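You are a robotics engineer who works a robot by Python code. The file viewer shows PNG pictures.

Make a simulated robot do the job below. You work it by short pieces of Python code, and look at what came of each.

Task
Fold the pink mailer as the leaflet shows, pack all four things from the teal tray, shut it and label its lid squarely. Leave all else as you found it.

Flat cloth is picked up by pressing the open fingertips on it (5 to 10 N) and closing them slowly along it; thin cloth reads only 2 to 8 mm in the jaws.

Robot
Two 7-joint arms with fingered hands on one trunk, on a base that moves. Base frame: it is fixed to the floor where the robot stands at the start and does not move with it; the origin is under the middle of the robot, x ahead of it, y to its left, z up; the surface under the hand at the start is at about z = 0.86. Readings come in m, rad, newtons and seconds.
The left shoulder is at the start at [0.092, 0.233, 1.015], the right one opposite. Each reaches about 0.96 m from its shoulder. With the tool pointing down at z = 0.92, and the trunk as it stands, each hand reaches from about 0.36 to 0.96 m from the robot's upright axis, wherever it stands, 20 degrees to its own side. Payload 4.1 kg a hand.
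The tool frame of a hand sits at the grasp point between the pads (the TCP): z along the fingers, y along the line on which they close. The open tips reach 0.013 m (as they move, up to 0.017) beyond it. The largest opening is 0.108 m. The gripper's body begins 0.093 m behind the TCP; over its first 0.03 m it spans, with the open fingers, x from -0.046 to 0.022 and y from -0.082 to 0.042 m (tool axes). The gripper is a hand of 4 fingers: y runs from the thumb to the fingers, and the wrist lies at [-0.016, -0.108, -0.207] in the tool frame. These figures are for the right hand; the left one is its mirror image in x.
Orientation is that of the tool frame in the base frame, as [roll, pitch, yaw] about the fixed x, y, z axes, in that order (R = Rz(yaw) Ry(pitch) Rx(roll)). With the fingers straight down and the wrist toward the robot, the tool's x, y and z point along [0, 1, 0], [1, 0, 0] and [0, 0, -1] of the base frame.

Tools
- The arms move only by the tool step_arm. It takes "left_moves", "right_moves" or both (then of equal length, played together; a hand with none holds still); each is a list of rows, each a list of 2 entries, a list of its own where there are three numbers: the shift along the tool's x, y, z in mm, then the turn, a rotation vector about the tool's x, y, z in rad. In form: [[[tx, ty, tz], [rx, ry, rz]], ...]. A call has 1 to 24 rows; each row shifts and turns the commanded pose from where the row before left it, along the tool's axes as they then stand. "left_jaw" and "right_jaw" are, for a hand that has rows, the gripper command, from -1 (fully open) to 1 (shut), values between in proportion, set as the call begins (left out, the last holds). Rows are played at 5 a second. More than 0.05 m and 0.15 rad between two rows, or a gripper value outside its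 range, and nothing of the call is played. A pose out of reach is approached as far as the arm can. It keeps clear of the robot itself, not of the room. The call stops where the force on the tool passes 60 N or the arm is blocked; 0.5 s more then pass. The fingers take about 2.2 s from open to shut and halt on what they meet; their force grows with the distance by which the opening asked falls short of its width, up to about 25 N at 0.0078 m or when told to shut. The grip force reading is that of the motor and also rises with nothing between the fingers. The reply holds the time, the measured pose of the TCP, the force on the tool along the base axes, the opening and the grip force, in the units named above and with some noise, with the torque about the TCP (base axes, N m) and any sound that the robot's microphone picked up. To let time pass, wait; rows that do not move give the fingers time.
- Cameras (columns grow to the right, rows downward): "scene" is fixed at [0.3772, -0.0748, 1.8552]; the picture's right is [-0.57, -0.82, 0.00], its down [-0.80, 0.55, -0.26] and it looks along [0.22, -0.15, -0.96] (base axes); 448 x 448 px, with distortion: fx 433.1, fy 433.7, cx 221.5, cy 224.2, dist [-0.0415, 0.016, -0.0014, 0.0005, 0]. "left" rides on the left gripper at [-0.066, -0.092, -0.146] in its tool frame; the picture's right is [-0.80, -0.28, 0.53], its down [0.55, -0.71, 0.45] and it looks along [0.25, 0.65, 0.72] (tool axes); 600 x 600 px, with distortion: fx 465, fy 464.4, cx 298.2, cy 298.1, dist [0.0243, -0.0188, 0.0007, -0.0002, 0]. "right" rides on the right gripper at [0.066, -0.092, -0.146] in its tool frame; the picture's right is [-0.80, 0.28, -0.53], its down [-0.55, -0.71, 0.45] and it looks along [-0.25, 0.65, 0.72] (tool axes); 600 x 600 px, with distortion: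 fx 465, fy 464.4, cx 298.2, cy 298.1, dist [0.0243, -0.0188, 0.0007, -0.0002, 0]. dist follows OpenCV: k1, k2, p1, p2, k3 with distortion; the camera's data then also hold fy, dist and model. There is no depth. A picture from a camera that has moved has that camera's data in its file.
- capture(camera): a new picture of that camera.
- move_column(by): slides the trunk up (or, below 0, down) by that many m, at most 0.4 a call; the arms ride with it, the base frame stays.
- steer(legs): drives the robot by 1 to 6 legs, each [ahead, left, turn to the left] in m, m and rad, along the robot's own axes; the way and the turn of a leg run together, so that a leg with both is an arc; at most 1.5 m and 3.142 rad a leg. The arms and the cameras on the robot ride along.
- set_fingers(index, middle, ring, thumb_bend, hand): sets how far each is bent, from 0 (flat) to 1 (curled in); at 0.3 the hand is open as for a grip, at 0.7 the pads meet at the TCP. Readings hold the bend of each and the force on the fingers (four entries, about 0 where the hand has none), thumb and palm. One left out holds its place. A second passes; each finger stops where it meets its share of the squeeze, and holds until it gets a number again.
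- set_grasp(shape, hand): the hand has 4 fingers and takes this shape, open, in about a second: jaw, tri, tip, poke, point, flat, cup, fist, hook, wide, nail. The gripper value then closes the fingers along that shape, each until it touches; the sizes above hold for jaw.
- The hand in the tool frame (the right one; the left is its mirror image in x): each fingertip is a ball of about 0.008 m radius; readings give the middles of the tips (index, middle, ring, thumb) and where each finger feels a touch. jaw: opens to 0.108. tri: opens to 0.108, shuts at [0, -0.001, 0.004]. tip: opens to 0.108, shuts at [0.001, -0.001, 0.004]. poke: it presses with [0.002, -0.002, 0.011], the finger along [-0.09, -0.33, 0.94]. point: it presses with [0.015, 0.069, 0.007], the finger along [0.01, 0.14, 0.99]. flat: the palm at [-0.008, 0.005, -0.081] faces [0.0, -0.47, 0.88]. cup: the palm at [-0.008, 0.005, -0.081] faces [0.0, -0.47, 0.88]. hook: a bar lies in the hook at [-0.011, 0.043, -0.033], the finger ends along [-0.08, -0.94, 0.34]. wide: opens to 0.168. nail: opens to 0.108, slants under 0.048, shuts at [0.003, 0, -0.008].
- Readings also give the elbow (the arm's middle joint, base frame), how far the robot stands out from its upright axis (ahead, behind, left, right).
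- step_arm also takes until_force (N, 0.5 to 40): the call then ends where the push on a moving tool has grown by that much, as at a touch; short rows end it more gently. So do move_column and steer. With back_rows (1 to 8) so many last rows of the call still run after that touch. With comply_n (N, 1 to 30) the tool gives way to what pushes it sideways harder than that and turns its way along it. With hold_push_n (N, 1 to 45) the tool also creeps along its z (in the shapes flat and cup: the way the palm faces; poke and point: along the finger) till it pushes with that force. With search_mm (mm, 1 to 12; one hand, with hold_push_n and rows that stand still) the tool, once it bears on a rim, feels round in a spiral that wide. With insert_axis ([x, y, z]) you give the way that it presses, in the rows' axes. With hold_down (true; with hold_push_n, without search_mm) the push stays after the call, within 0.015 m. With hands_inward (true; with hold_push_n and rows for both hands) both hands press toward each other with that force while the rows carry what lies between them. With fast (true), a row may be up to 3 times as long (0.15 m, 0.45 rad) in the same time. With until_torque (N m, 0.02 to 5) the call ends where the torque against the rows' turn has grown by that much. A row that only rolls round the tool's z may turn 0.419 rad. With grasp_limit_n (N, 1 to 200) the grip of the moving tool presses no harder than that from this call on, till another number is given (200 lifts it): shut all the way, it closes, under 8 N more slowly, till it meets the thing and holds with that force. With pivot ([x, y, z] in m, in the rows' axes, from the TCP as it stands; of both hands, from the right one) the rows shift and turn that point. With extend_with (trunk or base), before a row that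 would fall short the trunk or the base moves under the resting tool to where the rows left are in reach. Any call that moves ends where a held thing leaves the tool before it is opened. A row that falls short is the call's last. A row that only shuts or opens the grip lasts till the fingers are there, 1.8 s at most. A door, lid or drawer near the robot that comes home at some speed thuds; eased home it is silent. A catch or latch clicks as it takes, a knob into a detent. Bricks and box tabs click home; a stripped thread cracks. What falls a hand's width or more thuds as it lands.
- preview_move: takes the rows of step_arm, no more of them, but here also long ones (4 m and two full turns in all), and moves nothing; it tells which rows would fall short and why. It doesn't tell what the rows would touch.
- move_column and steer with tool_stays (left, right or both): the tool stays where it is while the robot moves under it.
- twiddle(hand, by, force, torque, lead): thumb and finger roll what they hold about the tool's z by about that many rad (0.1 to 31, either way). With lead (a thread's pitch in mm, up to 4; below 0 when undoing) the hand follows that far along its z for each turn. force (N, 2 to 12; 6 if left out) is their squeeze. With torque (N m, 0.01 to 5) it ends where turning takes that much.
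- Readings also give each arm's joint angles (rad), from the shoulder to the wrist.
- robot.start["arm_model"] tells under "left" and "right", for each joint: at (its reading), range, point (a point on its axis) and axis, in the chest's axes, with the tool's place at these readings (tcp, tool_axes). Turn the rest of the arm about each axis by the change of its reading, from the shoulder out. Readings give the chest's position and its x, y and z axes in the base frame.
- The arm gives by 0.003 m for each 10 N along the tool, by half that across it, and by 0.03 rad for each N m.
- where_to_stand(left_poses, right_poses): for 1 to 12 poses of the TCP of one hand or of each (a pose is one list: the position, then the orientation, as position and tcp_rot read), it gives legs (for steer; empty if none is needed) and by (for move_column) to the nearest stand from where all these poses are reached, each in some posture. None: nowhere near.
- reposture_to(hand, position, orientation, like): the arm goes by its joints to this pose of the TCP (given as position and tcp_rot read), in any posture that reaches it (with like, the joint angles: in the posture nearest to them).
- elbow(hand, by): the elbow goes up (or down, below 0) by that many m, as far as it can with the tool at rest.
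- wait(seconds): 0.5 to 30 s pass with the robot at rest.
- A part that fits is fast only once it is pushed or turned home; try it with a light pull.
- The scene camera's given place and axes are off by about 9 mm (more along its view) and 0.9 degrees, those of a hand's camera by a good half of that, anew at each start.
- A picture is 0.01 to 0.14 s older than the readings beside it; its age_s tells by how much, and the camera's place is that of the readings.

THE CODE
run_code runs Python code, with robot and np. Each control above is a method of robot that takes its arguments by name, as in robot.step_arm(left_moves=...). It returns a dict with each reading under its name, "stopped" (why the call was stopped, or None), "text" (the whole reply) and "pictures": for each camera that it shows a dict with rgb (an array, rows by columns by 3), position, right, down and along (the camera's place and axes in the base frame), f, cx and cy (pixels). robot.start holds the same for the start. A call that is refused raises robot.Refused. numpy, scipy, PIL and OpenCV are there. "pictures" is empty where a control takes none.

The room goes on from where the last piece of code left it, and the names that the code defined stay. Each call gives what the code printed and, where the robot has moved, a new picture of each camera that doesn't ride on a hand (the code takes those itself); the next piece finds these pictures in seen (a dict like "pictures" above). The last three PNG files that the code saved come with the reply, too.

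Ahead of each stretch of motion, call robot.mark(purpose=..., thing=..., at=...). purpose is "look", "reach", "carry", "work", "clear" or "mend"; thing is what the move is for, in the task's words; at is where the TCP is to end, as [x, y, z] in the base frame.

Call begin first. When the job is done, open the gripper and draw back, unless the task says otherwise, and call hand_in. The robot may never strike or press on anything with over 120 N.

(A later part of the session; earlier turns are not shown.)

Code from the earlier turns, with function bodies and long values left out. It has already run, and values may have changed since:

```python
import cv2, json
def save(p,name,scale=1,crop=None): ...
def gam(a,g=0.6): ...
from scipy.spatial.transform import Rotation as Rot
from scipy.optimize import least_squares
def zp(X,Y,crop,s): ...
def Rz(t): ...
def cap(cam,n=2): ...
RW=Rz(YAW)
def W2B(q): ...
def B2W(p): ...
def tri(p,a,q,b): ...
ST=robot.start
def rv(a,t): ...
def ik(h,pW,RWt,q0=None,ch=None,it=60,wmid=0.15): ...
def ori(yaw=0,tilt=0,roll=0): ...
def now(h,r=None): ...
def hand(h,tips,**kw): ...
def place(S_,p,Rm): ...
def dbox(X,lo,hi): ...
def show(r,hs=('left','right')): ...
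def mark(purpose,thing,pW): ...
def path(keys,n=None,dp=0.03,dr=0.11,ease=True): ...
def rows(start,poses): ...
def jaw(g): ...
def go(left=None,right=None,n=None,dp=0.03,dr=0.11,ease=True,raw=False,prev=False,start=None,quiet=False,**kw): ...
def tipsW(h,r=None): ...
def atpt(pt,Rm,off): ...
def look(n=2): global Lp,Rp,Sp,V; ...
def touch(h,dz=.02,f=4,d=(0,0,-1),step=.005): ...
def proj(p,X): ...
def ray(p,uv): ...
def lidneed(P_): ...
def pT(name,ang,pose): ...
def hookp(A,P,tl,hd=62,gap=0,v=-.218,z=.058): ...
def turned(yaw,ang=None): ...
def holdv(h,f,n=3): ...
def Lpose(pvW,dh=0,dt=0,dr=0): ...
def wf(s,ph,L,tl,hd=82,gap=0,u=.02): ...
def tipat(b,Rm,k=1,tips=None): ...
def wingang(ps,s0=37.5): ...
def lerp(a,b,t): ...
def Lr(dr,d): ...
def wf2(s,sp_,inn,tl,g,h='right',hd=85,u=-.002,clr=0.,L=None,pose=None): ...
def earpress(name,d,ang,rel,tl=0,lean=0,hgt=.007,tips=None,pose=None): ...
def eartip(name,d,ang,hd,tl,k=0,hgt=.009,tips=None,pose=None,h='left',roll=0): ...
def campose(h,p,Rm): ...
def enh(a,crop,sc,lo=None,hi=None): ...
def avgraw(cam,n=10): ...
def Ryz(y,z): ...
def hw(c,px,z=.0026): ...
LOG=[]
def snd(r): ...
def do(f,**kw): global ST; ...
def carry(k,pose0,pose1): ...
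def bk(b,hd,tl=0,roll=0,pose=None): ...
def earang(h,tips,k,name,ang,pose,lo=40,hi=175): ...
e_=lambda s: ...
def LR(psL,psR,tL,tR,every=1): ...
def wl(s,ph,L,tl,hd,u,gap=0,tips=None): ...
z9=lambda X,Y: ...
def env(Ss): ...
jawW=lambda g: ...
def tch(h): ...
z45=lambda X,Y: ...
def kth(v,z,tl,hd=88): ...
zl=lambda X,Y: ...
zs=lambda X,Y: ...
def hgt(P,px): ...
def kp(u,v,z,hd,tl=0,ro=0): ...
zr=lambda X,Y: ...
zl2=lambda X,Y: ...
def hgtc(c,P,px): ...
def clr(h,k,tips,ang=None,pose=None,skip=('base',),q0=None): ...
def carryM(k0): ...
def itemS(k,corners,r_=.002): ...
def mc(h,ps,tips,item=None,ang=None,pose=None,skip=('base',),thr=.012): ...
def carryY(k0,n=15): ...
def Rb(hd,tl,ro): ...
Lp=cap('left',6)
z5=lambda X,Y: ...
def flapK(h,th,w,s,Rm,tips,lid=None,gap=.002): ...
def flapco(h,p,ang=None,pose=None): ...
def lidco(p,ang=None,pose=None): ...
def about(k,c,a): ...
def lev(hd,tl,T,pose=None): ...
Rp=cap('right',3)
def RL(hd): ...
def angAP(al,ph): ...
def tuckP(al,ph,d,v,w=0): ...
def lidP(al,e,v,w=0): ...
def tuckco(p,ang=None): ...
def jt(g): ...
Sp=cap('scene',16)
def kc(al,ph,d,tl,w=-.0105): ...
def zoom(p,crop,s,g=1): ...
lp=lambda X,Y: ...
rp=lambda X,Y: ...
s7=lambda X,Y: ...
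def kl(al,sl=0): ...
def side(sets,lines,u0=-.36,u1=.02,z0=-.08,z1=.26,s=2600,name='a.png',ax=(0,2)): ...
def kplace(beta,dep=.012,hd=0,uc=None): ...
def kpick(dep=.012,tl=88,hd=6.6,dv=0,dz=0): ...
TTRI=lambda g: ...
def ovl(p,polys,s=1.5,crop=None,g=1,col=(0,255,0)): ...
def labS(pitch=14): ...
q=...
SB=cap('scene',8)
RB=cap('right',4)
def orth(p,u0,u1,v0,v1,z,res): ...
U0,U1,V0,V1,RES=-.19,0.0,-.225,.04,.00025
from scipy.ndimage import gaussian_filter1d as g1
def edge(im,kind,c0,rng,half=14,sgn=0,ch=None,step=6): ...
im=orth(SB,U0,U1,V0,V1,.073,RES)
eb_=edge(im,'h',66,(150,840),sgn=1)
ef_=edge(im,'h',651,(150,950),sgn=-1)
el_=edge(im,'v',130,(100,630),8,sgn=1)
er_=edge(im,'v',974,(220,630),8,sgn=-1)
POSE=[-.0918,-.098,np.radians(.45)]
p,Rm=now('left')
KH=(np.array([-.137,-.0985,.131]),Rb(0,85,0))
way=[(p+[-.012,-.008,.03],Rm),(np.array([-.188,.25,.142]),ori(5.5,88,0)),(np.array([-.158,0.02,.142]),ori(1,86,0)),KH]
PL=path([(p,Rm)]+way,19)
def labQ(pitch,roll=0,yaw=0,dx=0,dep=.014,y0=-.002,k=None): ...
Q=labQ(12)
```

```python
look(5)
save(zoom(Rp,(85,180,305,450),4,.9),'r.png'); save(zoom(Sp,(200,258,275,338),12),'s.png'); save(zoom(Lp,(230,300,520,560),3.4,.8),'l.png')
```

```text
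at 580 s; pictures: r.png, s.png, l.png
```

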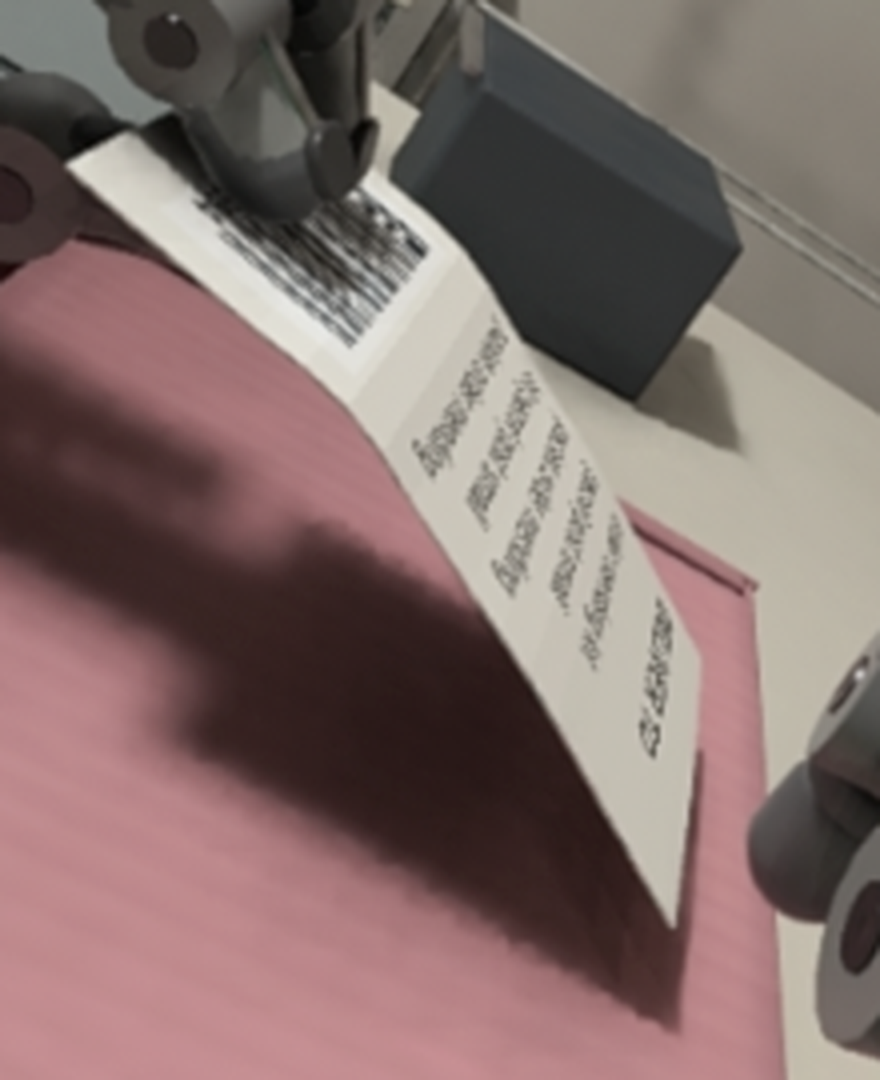

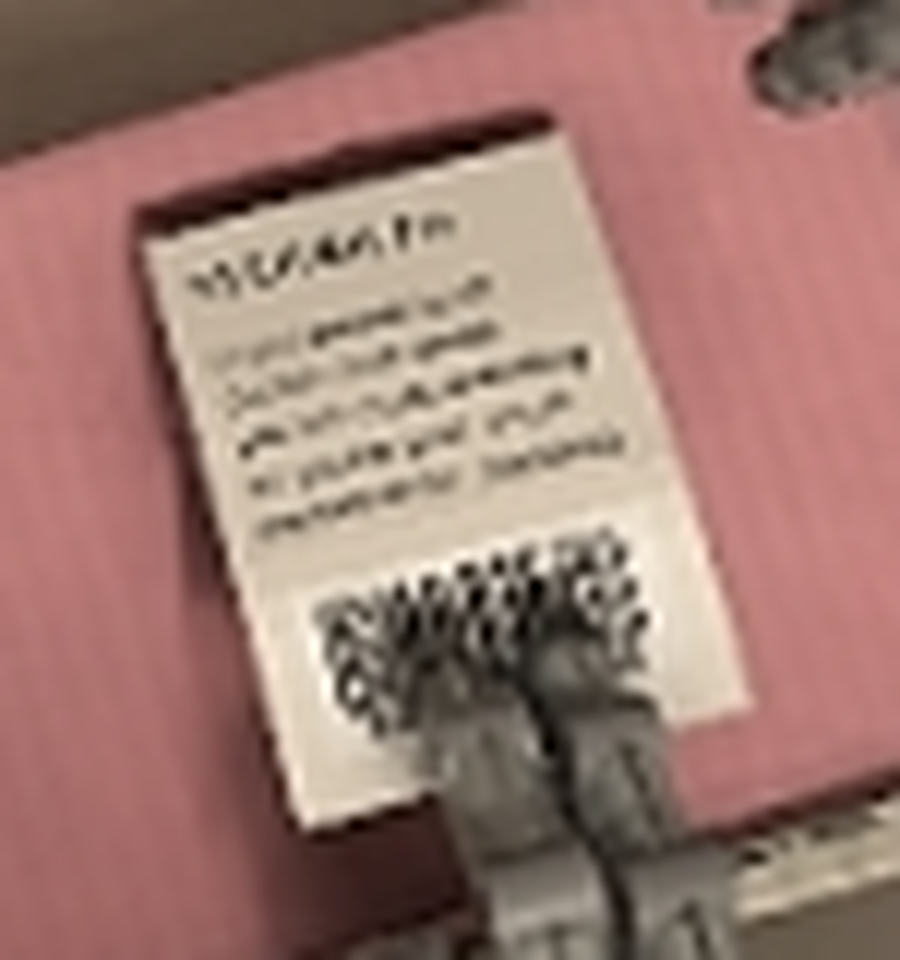

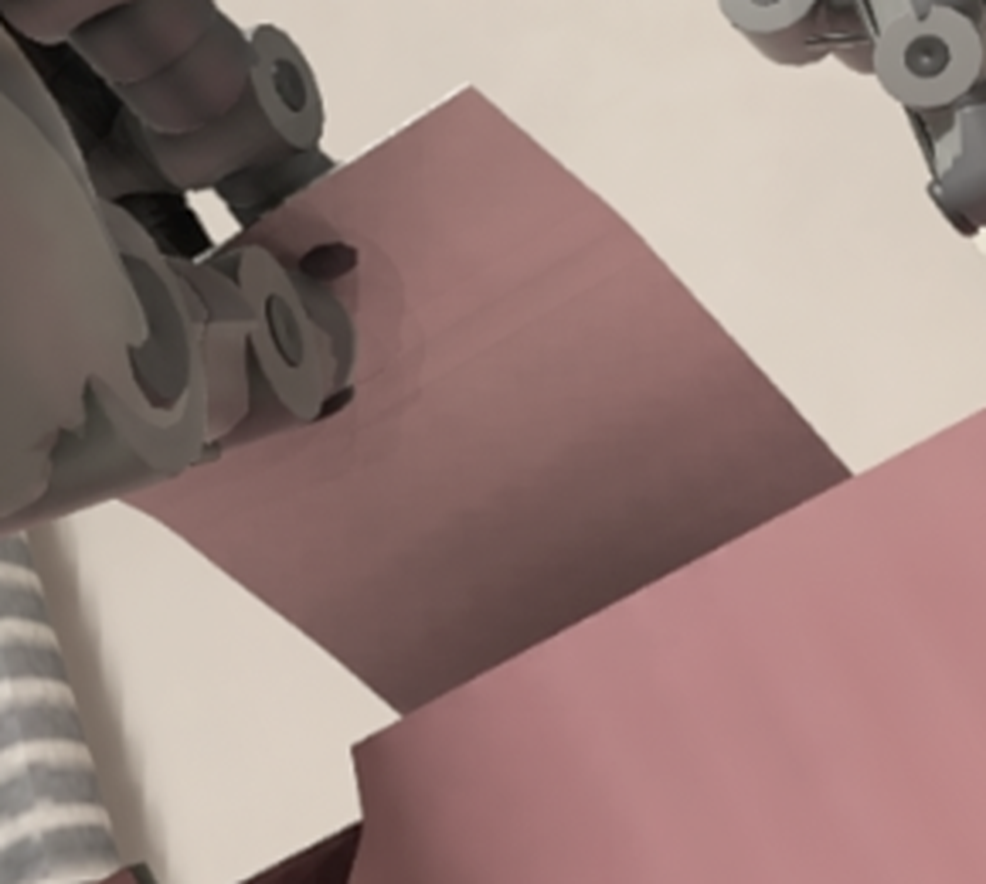

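```python
rq=lambda X,Y: zp(X,Y,(85,180),4); sq=lambda X,Y: zp(X,Y,(200,258),12); lq=lambda X,Y: zp(X,Y,(230,300),3.4)
FRc,e=tri(Rp,rq(676,928),Sp,sq(566,129)); print('far right',FRc,e)
FLc,e=tri(Rp,rq(702,657),Sp,sq(139,243)); print('far left',FLc,e)
NRc,e=tri(Rp,rq(66,164),Sp,sq(756,712)); print('near right',NRc,e, tri(Lp,lq(470,86),Sp,sq(756,712)),tri(Lp,lq(470,86),Rp,rq(66,164)))
print('scene only',hw(Sp,sq(566,129),FRc[2]),hw(Sp,sq(139,243),FLc[2]),hw(Sp,sq(756,712),NRc[2]),hw(Sp,sq(303,836),NRc[2]))
# the spot on the lid, for the cameras' offsets
spotS=W2B(np.array([U1-289*RES,V1-405*RES,.074])); spotR=W2B(np.array([U1-278*RES,V1-424*RES,.074]))
print('spot',tri(RB,proj(RB,spotR)[0],SB,proj(SB,spotS)[0]))
# bend point on the right edge
def onv(p,px,v):
    d=ray(p,[px])[0]@RW; o=B2W(p['position']); return o+d*(v-o[1])/d[1]
for px in ((66,164),(310,372),(350,408),(388,462),(530,682),(676,928)): print(onv(Rp,rq(*px),-.137).round(4))
print('far edge heading',np.degrees(np.arctan2(-(FLc-FRc)[0],(FLc-FRc)[1])))
```

```text
far right [-0.0419 -0.1429  0.0872] 0.0006876751797133125
far left [-0.0388 -0.0654  0.0874] 0.0009553894969931531
near right [-0.1475 -0.1381  0.1291] 0.0022221381124032397 (array([-0.1487, -0.1373,  0.1303]), np.float64(0.0016454192724772423)) (array([-0.1472, -0.1366,  0.1297]), np.float64(0.002524058469001094))
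scene only [-0.0422 -0.1428  0.0872] [-0.0392 -0.0653  0.0874] [-0.1486 -0.1382  0.1291] [-0.1455 -0.0617  0.1291]
spot (array([-0.0704, -0.0615,  0.0718]), np.float64(0.003284245669097047))
[-0.1465 -0.137   0.1287]
[-0.1142 -0.137   0.1228]
[-0.1084 -0.137   0.1216]
[-0.1016 -0.137   0.1183]
[-0.0734 -0.137   0.1033]
[-0.0393 -0.137   0.0837]
far edge heading -2.301582701455307
at 580 s; pictures: none, as the robot has not moved
```

```python
p,Rm=now('left'); FE=(FRc+FLc)/2; FT=np.array([-.0322,-.0973,.0735])
Q=Rz(np.radians(2.75)); k=(FT+[0,0,.005]+Q@(p-FE),Q@Rm); print(k[0])
mark('carry','label',k[0])
ps=path([(p,Rm),k],4)
r=go(left=ps,raw=True)
print(ST['left_fingertips'])
look(5)
save(zoom(Rp,(85,200,305,470),4,.9),'r.png'); save(zoom(Sp,(200,258,275,338),12),'s.png')
```

```text
[-0.1277 -0.0969  0.1212]
t 581.6 stopped: None
left W [-128.9  -96.6  123.8] y [0.086 0.002 0.996] z [ 0.995  0.053 -0.086] F [-0.1  0.2 -0.5] gap 0.0 ff [2.1, 1.7, 0.1, 0.0, 3.8, 0.1] q [ 0.44  0.23 -1.31  1.52 -1.68 -1.51  1.82]
  > left joints allow a turn about the tool's z of: [4.538, -1.047]
  > stops so far: 1, the hardest at 65 N
[[-0.0099, 0.0053, 0.0034], [0.0091, 0.0044, 0.0046], [0.0269, -0.0045, -0.0708], [-0.0014, -0.0082, 0.0021]]
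at 582 s; pictures: scene, r.png, s.png
```

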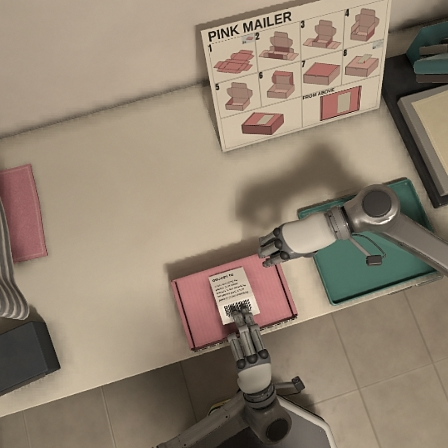

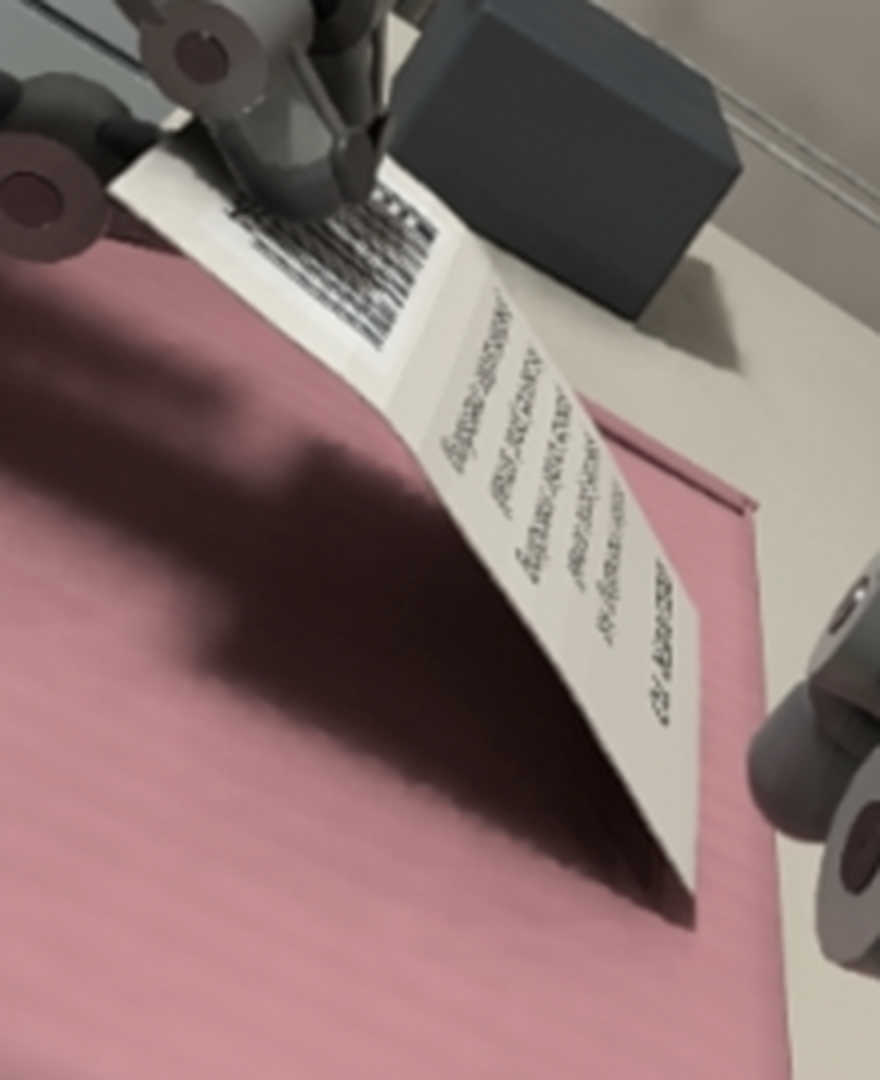

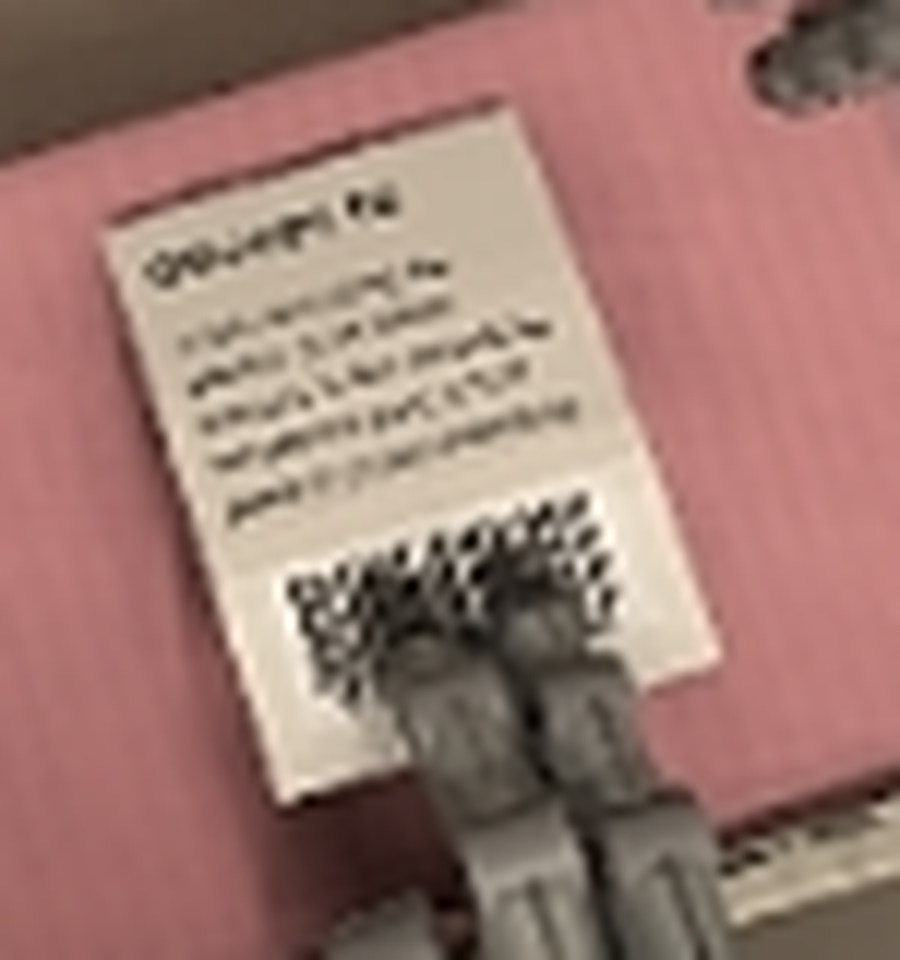

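```python
rq=lambda X,Y: zp(X,Y,(85,200),4)
FRc,e=tri(Rp,rq(696,897),Sp,sq(513,108)); print('far right',FRc,e)
FLc,e=tri(Rp,rq(696,612),Sp,sq(98,233)); print('far left',FLc,e)
NRc,e=tri(Rp,rq(108,187),Sp,sq(722,660)); print('near right',NRc,e)
NLc=hw(Sp,sq(280,810),NRc[2]); print('near left',NLc, 'NR scene',hw(Sp,sq(722,660),NRc[2]))
zf=(FRc[2]+FLc[2])/2
im=orth(Sp,U0,U1,V0,V1,zf,RES); save(im,'s.png')
e=edge(im,'h',(U1+.034)/RES,(430,670),ch=(0,1,0),sgn=1); print('far edge u',U1-e[1]*RES,'heading',np.degrees(-e[2]))
c=lambda v:(V1-v)/RES
eL=edge(im,'v',c(-.0585),(150,200),ch=(0,1,0),sgn=1); eR=edge(im,'v',c(-.136),(150,200),ch=(0,1,0),sgn=-1); print('sides at far end',V1-eL[1]*RES,V1-eR[1]*RES)
imR=orth(Rp,U0,U1,V0,V1,zf,RES); save(imR,'r.png')
print('axis heading',np.degrees(np.arctan2(((FRc+FLc)-(NLc+hw(Sp,sq(722,660),NRc[2])))[1],((FRc+FLc)-(NLc+NRc))[0])))
print('far edge in the right camera',hw(Rp,rq(696,897),zf),hw(Rp,rq(696,612),zf),'lid back edge',hw(Rp,rq(791,1070),.074),hw(Rp,rq(757,515),.074))
```

```text
far right [-0.0337 -0.1362  0.0784] 0.001924308094600495
far left [-0.0339 -0.0591  0.0788] 0.0004912084583586213
near right [-0.1383 -0.1364  0.1209] 0.0009057087659226521
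near left [-0.1402 -0.0595  0.1209] NR scene [-0.1387 -0.1364  0.1209]
far edge u -0.03392128950164985 heading -0.18592370229548902
sides at far end -0.059665823649144585 -0.13665379187819052
axis heading 0.1695696403505113
far edge in the right camera [-0.0328 -0.1366  0.0786] [-0.0335 -0.0586  0.0786] lid back edge [-0.0154 -0.1534  0.074 ] [-0.016  0.01   0.074]
at 582 s; pictures: s.png, r.png
```

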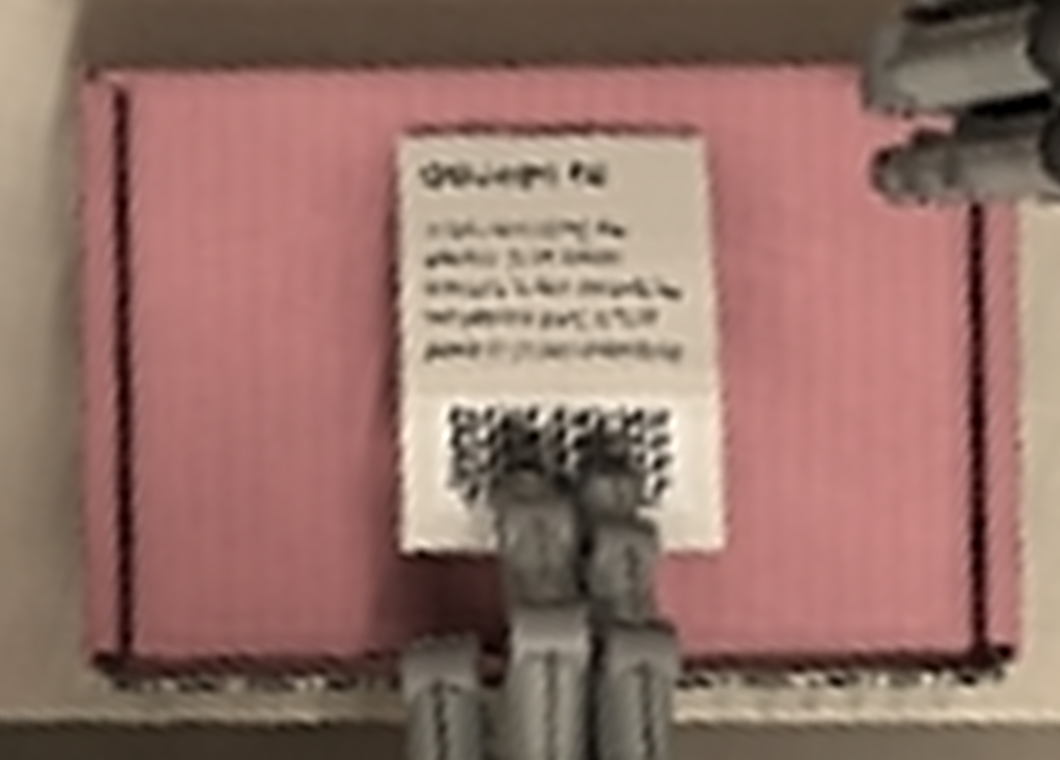

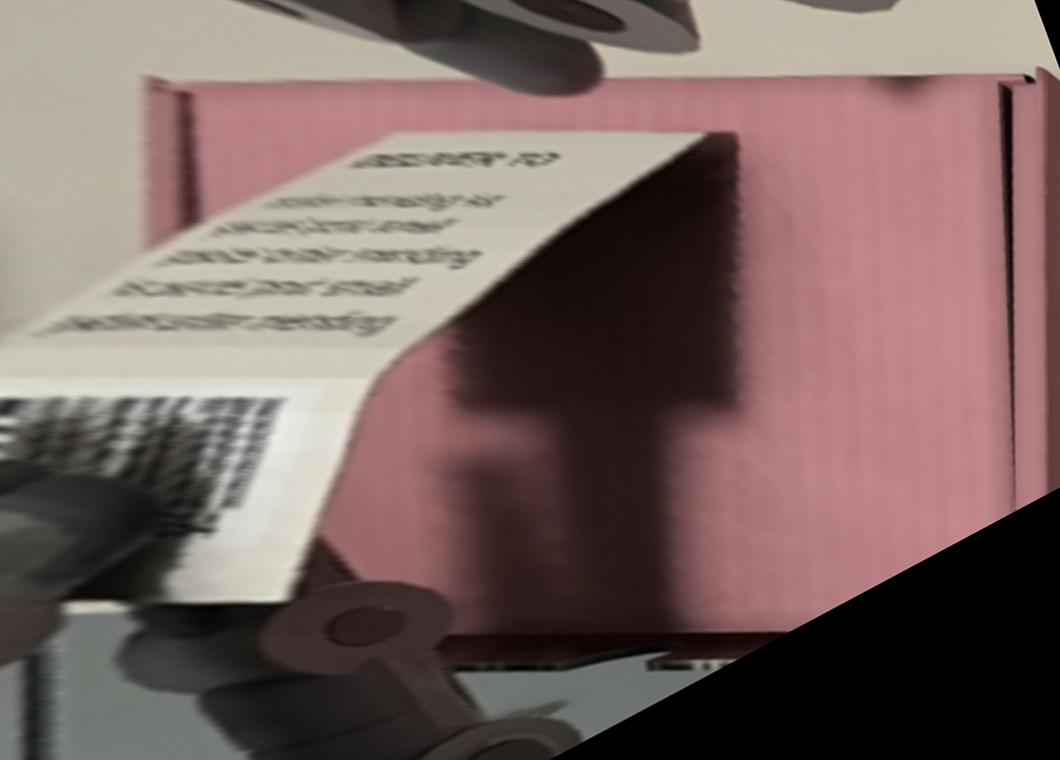

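```python
p,Rm=now('left'); PO=np.array([0,-.002,.003]); P0=p+Rm@PO; print(P0)
tl0=np.degrees(np.arccos(-Rm[2,2])); print('tilt',tl0)
eD=np.array([np.cos(np.radians(.45)),np.sin(np.radians(.45)),0]); eS_=np.array([-eD[1],eD[0],0])
def Dof(h,tl):
    s=np.radians(10.5+85-tl); f=np.arcsin(np.clip((h-.026*np.sin(s))/.077,-1,1)); return .026*np.cos(s)+.077*np.cos(f)
print(Dof(.043,85))
def klay(h,tl):
    R_=Rz(np.radians(.3))@Rot.from_rotvec(eS_*np.radians(tl0-tl)).as_matrix()@Rm
    P=np.array([-.0325-Dof(h,tl),P0[1]+.0002,.0735+h]); return atpt(P,R_,PO)
KL=[klay(*a) for a in ((.0445,85),(.041,84),(.037,81.5),(.033,78),(.029,74),(.025,69.5),(.022,66),(.0205,64.5))]
Hs,tg=hand('left',np.array(ST['left_fingertips']))
for k in KL:
    A=place(Hs,*k); d=dbox(A[:,:3],(-.171,-.21,0),(-.016,.022,.0725))-A[:,3]; print(k[0].round(4),(d.min()*1e3).round(1))
mark('carry','label',KL[-1][0])
r=go(left=KL,raw=True,until_force=4)
print(ST['left_fingertips'],tch('left'))
look(5)
save(zoom(Rp,(60,220,305,470),4,.9),'r.png'); im=orth(Sp,U0,U1,V0,V1,.074,RES); save(im,'s.png')
e=edge(im,'h',(U1+.033)/RES,(430,670),ch=(0,1,0),sgn=1); print('far edge u',U1-e[1]*RES,'heading',np.degrees(-e[2]))
eL=edge(im,'v',c(-.0595),(150,400),ch=(0,1,0),sgn=1); eR=edge(im,'v',c(-.136),(150,400),ch=(0,1,0),sgn=-1); print('sides',V1-eL[1]*RES,V1-eR[1]*RES,np.degrees(eL[2]),np.degrees(eR[2]))
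```

```text
[-0.1261 -0.0964  0.1215]
tilt 85.06091562800388
0.09238549873103592
[-0.1268 -0.0964  0.1203] 17.2
[-0.1289 -0.0964  0.1168] 14.8
[-0.131  -0.0964  0.1129] 13.0
[-0.1326 -0.0964  0.1091] 11.4
[-0.1335 -0.0964  0.1052] 9.3
[-0.1338 -0.0964  0.1014] 7.5
[-0.1335 -0.0964  0.0985] 6.3
[-0.1333 -0.0964  0.0971] 5.5
t 583.8 stopped: None
left W [-131.9  -95.8   95.7] y [0.427 0.007 0.904] z [ 0.902  0.058 -0.427] F [-0.4 -0.1 -0.4] gap 0.0 ff [1.9, 1.8, 0.1, 0.1, 3.7, 0.0] q [ 0.35  0.21 -1.26  1.69 -1.4  -1.4   1.58]
  > left joints allow a turn about the tool's z of: [4.712, -0.873]
  > stops so far: 1, the hardest at 65 N
[[-0.0099, 0.0053, 0.0034], [0.0088, 0.0057, 0.0043], [0.0269, -0.0045, -0.0708], [-0.0014, -0.0082, 0.0021]] [array([-36.,  -7.,  93.]), array([-38.,  12.,  94.]), None, array([-36.,   2.,  94.])]
far edge u -0.0322042010680868 heading 0.3248559384471073
sides -0.05960715182578429 -0.13628715373115005 0.471065013515437 0.5411988545045224
at 584 s; pictures: scene, r.png, s.png
```

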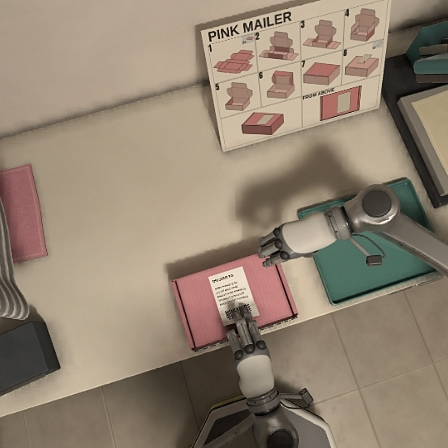

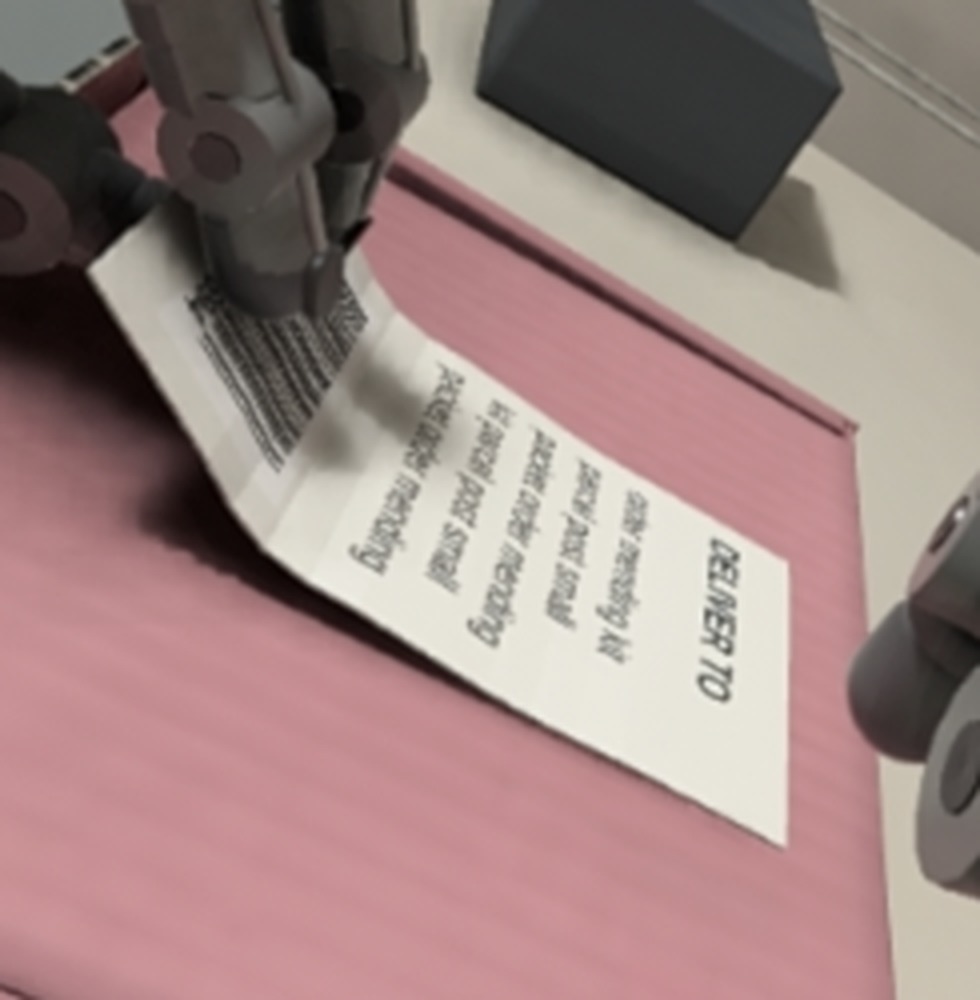

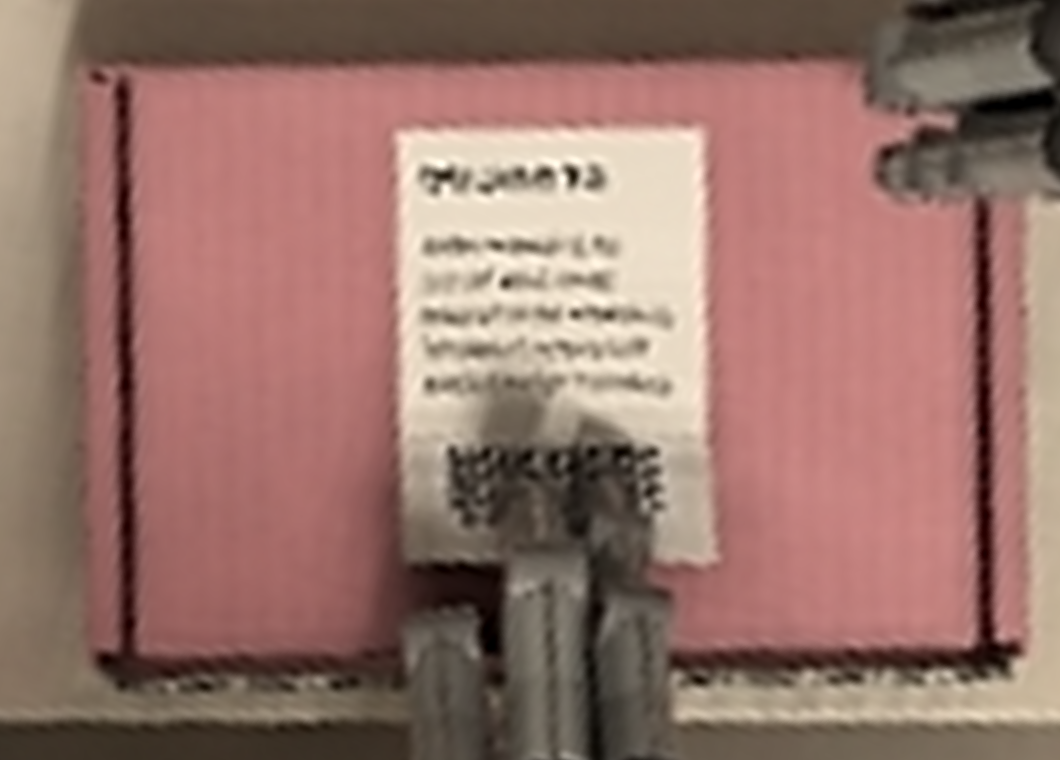

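```python
pr,Rr=now('right'); TPR=np.array(ST['right_fingertips']); BI=TPR[0]; print(TPR)
def kpoke(u,v,z): return atpt((u,v,z+.008),Rr,BI)
ps=path([(pr,Rr),kpoke(-.05,-.125,.108),kpoke(-.0515,-.098,.086)],7)
mc('right',ps+[kpoke(-.0515,-.098,.074)],TPR,thr=.02)
mark('work','label',kpoke(-.0515,-.098,.074)[0])
r=go(right=ps,raw=True,quiet=True)
r=touch('right',.021,6,step=.003); show(r)
print(tch('right'),tipsW('right')[0])
look(4)
save(gam(Rp['rgb'],.9),'r.png',1.5); im=orth(Sp,U0,U1,V0,V1,.074,RES); save(im,'s.png')
```

```text
[[ 0.0018  0.0007  0.0034]
 [-0.0097 -0.0036 -0.0512]
 [-0.0274 -0.0085 -0.06  ]
 [ 0.005  -0.0027 -0.0439]]
5 hand:lid 20; 6 hand:lid 13; 7 hand:lid 1
t 588.5 stopped: stopped in row 7 (right hand): the force on the tool changed by as much as was asked; the commanded pose now lies on the row's line, as far along as the tool got
left W [-132.   -95.6   95.8] y [0.427 0.007 0.904] z [ 0.903  0.056 -0.427] F [ 0.5 -1.  -0.4] gap 0.0 ff [2.2, 1.7, 0.0, 0.1, 3.8, 0.0] q [ 0.35  0.21 -1.26  1.69 -1.4  -1.41  1.58]
right W [ -48.8 -100.1   82.8] y [0.015 0.838 0.545] z [-0.014  0.545 -0.838] F [0.  0.5 2.6] gap 0.0 ff [2.2, 0.1, 0.0, 0.0, 0.0, 0.0] q [ 0.81  0.79 -1.09  1.37 -0.65  0.83  1.53]
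  > right joints allow a turn about the tool's z of: [4.189, -6.283]
  > stops so far: 1, the hardest at 65 N
  > stopped in row 7 (right hand): the force on the tool changed by as much as was asked; the commanded pose now lies on the row's line, as far along as the tool got
[array([40.,  1., 75.]), None, None, None] [-0.0507 -0.0976  0.0804]
at 588 s; pictures: scene, r.png, s.png
```

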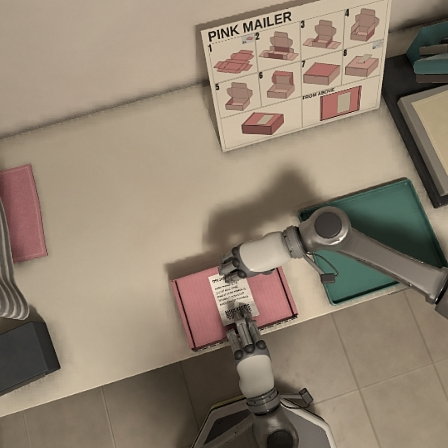

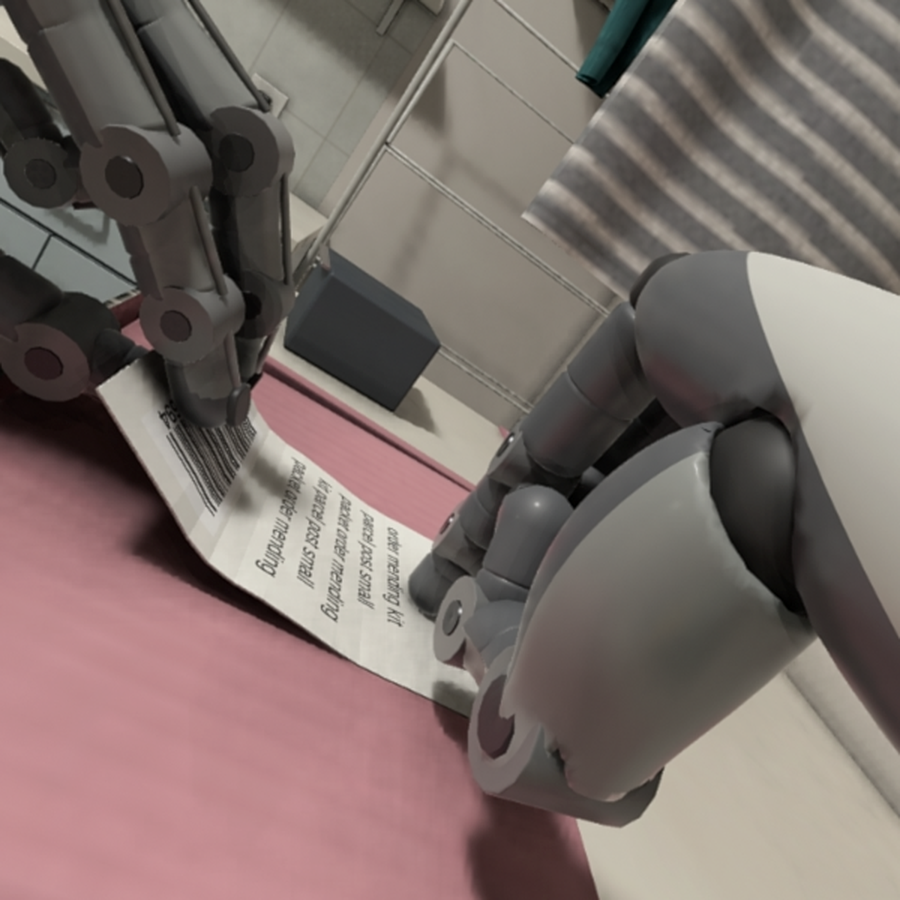

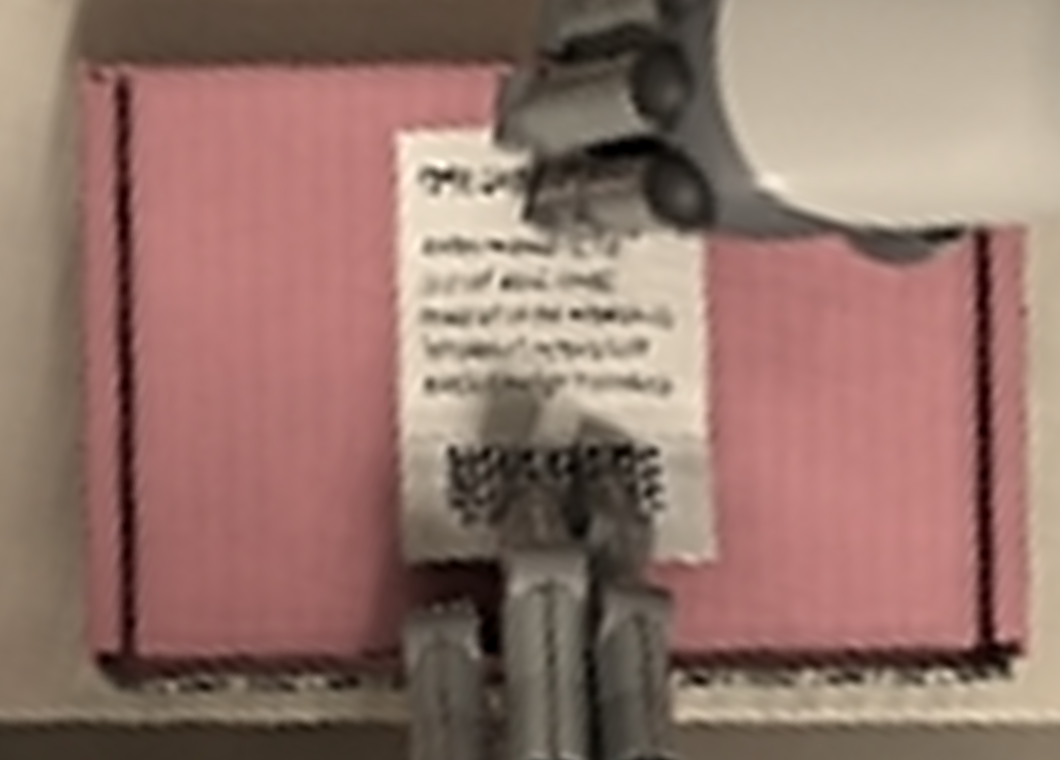

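```python
r=holdv('right',9,3); show(r,('right',)); print(tipsW('right')[0])
p,Rm=now('left'); ey,ez=Rm[:,1],Rm[:,2]
ps=[(p+ey*a-ez*b,Rm) for a,b in ((.002,0),(.004,0),(.005,.003),(.005,.010),(.005,.020),(.006,.032),(.008,.046),(.011,.06))]
Hs,tg=hand('left',TTRI(.016))
for k in ps:
    A=place(Hs,*k); d=dbox(A[:,:3],(-.171,-.21,0),(-.016,.022,.0725))-A[:,3]; print(k[0].round(4),(d.min()*1e3).round(1))
mark('clear','label',ps[-1][0])
r=go(left=ps,raw=True,left_jaw=jaw(.016))
print(ST['left_fingertips'],tch('left'),ST['right_force'])
look(4)
save(gam(Rp['rgb'],.9),'r.png',1.5); im=orth(Sp,U0,U1,V0,V1,.074,RES); save(im,'s.png')
```

```text
t 589.6 stopped: None
right W [ -49.4 -100.2   82.2] y [0.017 0.835 0.549] z [-0.013  0.549 -0.835] F [-0.2 -0.9 10. ] gap 0.0 ff [9.3, 0.1, 0.0, 0.1, 0.1, 0.0] q [ 0.81  0.79 -1.09  1.36 -0.64  0.83  1.53]
  > right joints allow a turn about the tool's z of: [4.189, -6.283]
  > stops so far: 1, the hardest at 65 N
[-0.0522 -0.0966  0.0799]
[-0.1311 -0.0956  0.0975] 0.6
[-0.1303 -0.0956  0.0993] 2.4
[-0.1325 -0.0958  0.1015] 4.6
[-0.1389 -0.0962  0.1045] 7.6
[-0.1479 -0.0967  0.1088] 12.0
[-0.1583 -0.0974  0.1148] 18.4
[-0.1701 -0.0982  0.1226] 26.5
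[-0.1814 -0.0989  0.1313] 37.4
t 592.3 stopped: None
left W [-181.7  -99.3  131.9] y [0.428 0.007 0.904] z [ 0.902  0.06  -0.428] F [-1.5  0.1  0.6] gap 0.0153 ff [0.0, 0.0, 0.1, 0.0, 0.8, 0.1] q [ 0.3   0.19 -1.31  1.84 -1.44 -1.46  1.44]
  > left joints allow a turn about the tool's z of: [4.887, -0.698]
  > stops so far: 1, the hardest at 65 N
[[-0.0104, 0.015, 0.0039], [0.0089, 0.0157, 0.0039], [0.0271, -0.0077, -0.0598], [0.0012, -0.0187, 0.0037]] [None, None, None, array([-91.,   1., 122.])] [-0.8, -0.1, 9.2]
at 592 s; pictures: scene, r.png, s.png
```

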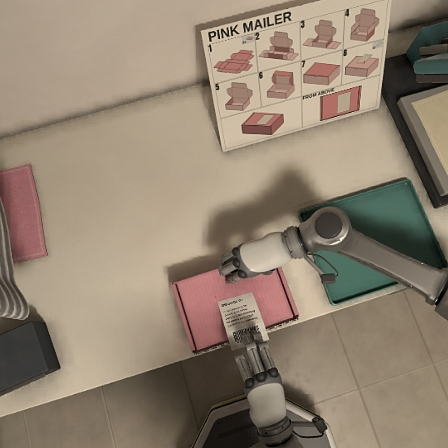

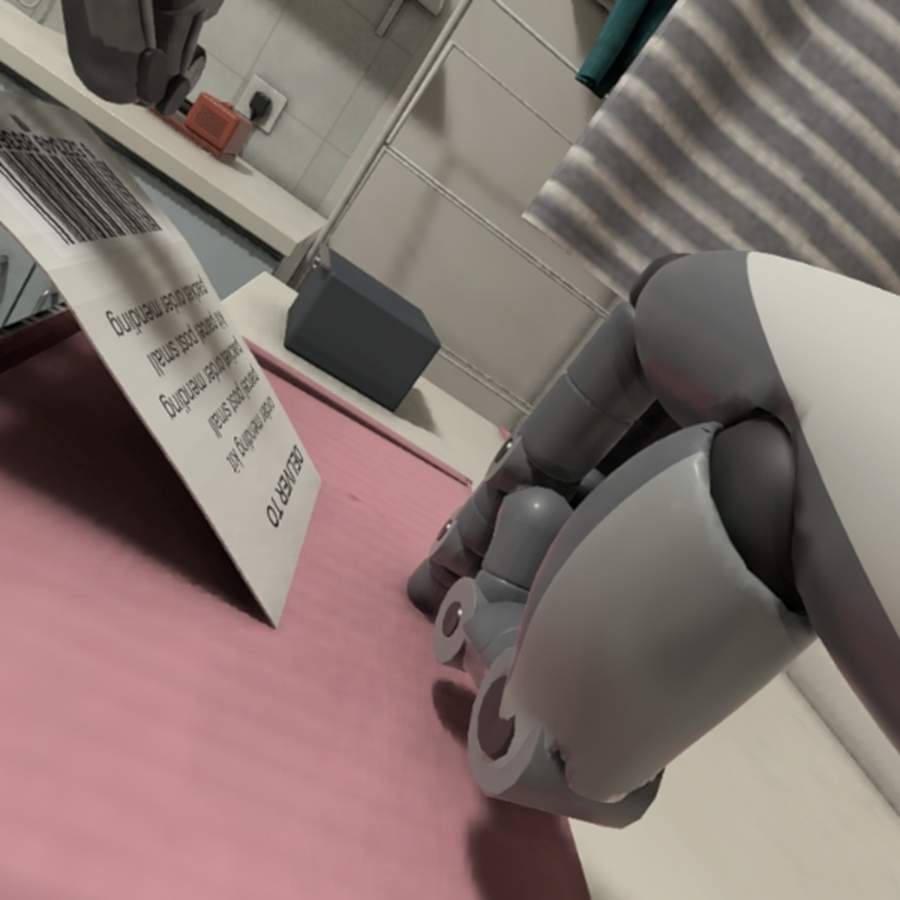

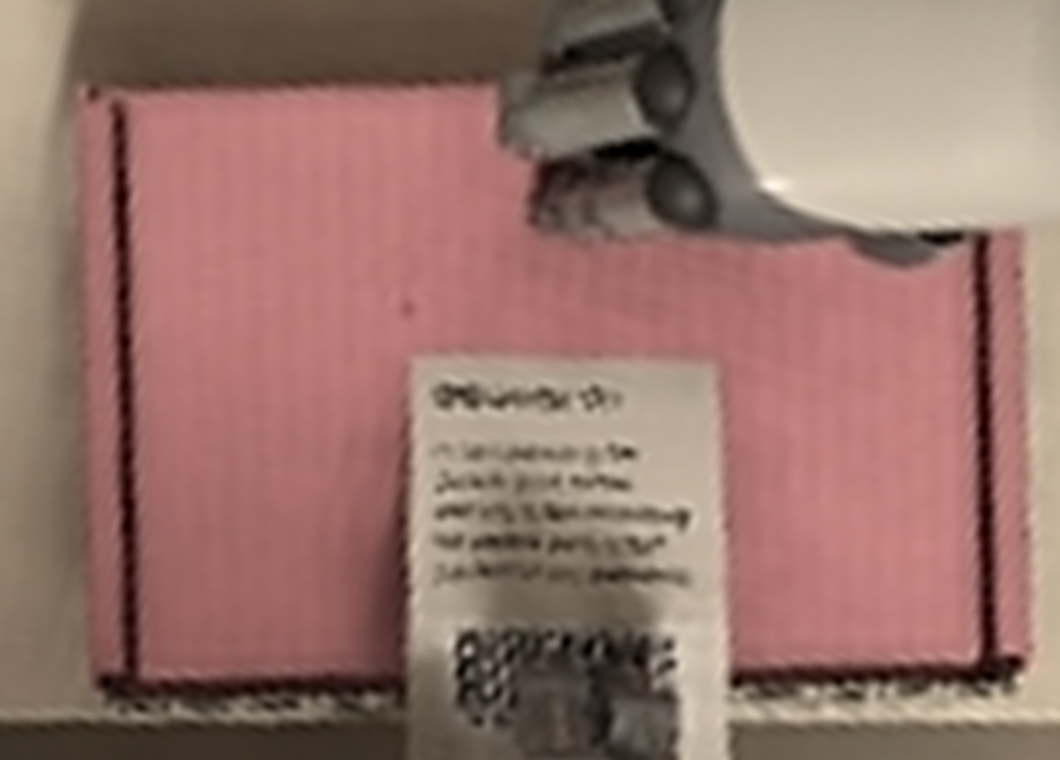

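```python
print(ST['text']); print(LOG[-2])
save(gam(Lp['rgb'],.8),'l.png',1.6); save(zoom(Lp,(220,290,460,500),4,.7),'a.png'); save(zoom(Sp,(200,270,300,390),8),'s.png')
print(tipsW('right')[0],tipsW('left'))
```

```text
time: 592.3
left_position: [0.3535, -0.124, 0.9919]
left_tcp_rot: [2.013, -0.019, 1.331]
left_force: [-1.4, 0.5, 0.6]
left_ft_torque: [-0.01, 0.03, -0.02]
left_finger_gap: 0.0153
left_grasp_force: 0.1
left_shape: tri
left_bend: [0.64, 0.64, 0.95, 0.64]
left_finger forces: [0.0, 0.0, 0.1, 0.0, 0.8, 0.1]
left_fingertips: [[-0.0104, 0.015, 0.0039], [0.0089, 0.0157, 0.0039], [0.0271, -0.0077, -0.0598], [0.0012, -0.0187, 0.0037]]
left_touch: [-, -, -, [0.0013, -0.0092, 0.003]]
left_joint angles: [0.297, 0.19, -1.311, 1.838, -1.436, -1.459, 1.435]
left_elbow: [0.1822, 0.2682, 0.9053]
right_position: [0.4794, -0.1645, 0.9422]
right_tcp_rot: [2.56, -0.02, 2.837]
right_force: [-0.8, -0.1, 9.2]
right_still pressing with: 9
right_ft_torque: [0.04, 0.02, -0.02]
right_finger_gap: 0.0
right_grasp_force: 0.1
right_shape: poke
right_bend: [0.71, 0.93, 0.95, 1.0]
right_finger forces: [9.0, 0.0, 0.0, 0.1, 0.1, 0.0]
right_fingertips: [[0.0016, 0.0, 0.0029], [-0.0097, -0.0036, -0.0512], [-0.0274, -0.0085, -0.06], [0.0051, -0.0047, -0.0437]]
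right_touch: [[0.0024, -0.0002, 0.0089], -, -, -]
right_joint angles: [0.81, 0.791, -1.087, 1.36, -0.644, 0.834, 1.527]
right_elbow: [0.1217, -0.4785, 1.0979]
left joints allow a turn about the tool's z of: [4.887, -0.698]
trunk travel left (down, up): [-0.774, 0.166]
robot x, y, heading: [-0.0845, 0.0609, -0.291]
stands out: [0.662, 0.289, 0.336, 0.533]
chest position: [-0.0785, 0.0568, 1.2678]
chest axes: [[0.9577, -0.2878, -0.0023], [0.2878, 0.9577, 0.0011], [0.0019, -0.0017, 1.0]]
stops so far: 1, the hardest at 65 N
time: 589.6
left_position: [0.4021, -0.1351, 0.9557]
left_tcp_rot: [2.012, -0.018, 1.327]
left_force: [0.1, 0.6, 0.8]
left_mean force: [-0.09, 0.05, 0.0]
left_ft_torque: [0.0, 0.0, -0.03]
left_finger_gap: 0.0
left_grasp_force: 5.0
left_shape: tri
left_bend: [0.7, 0.7, 1.0, 0.71]
left_finger forces: [2.2, 1.6, 0.0, 0.0, 3.8, 0.0]
left_fingertips: [[-0.0099, 0.0053, 0.0034], [0.0097, 0.0043, 0.0043], [0.0269, -0.0045, -0.0708], [-0.0014, -0.0082, 0.0021]]
left_touch: [[-0.0096, -0.0008, 0.004], [0.0088, -0.0011, 0.0043], -, [-0.0009, -0.0009, 0.0035]]
left_joint angles: [0.347, 0.208, -1.265, 1.688, -1.398, -1.407, 1.585]
left_elbow: [0.2051, 0.2658, 0.9115]
right_position: [0.4797, -0.1636, 0.9422]
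right_tcp_rot: [2.56, -0.02, 2.837]
right_force: [-0.5, -0.8, 10.0]
right_mean force: [-0.05, -0.54, 7.07]
right_still pressing with: 9
right_ft_torque: [0.04, 0.0, -0.01]
right_finger_gap: 0.0
right_grasp_force: 0.0
right_shape: poke
right_bend: [0.7, 0.93, 0.95, 1.0]
right_finger forces: [9.3, 0.1, 0.0, 0.1, 0.1, 0.0]
right_fingertips: [[0.0027, 0.0017, 0.0039], [-0.0097, -0.0036, -0.0512], [-0.0274, -0.0085, -0.06], [0.005, -0.0027, -0.0439]]
right_touch: [[0.0012, -0.0005, 0.0087], -, -, -]
right_joint angles: [0.812, 0.791, -1.087, 1.36, -0.644, 0.834, 1.527]
right_elbow: [0.1217, -0.4785, 1.0979]
right joints allow a turn about the tool's z of: [4.189, -6.283]
trunk travel left (down, up): [-0.774, 0.166]
robot x, y, heading: [-0.0845, 0.0609, -0.291]
stands out: [0.662, 0.289, 0.342, 0.533]
chest position: [-0.0781, 0.0568, 1.2674]
chest axes: [[0.9577, -0.2877, -0.0026], [0.2877, 0.9577, 0.001], [0.0022, -0.0017, 1.0]]
stops so far: 1, the hardest at 65 N
[-0.0511 -0.0995  0.0798] [[-0.1712 -0.1093  0.1436]
 [-0.172  -0.09    0.1446]
 [-0.2405 -0.0759  0.151 ]
 [-0.1864 -0.098   0.1134]]
at 592 s; pictures: l.png, a.png, s.png
```

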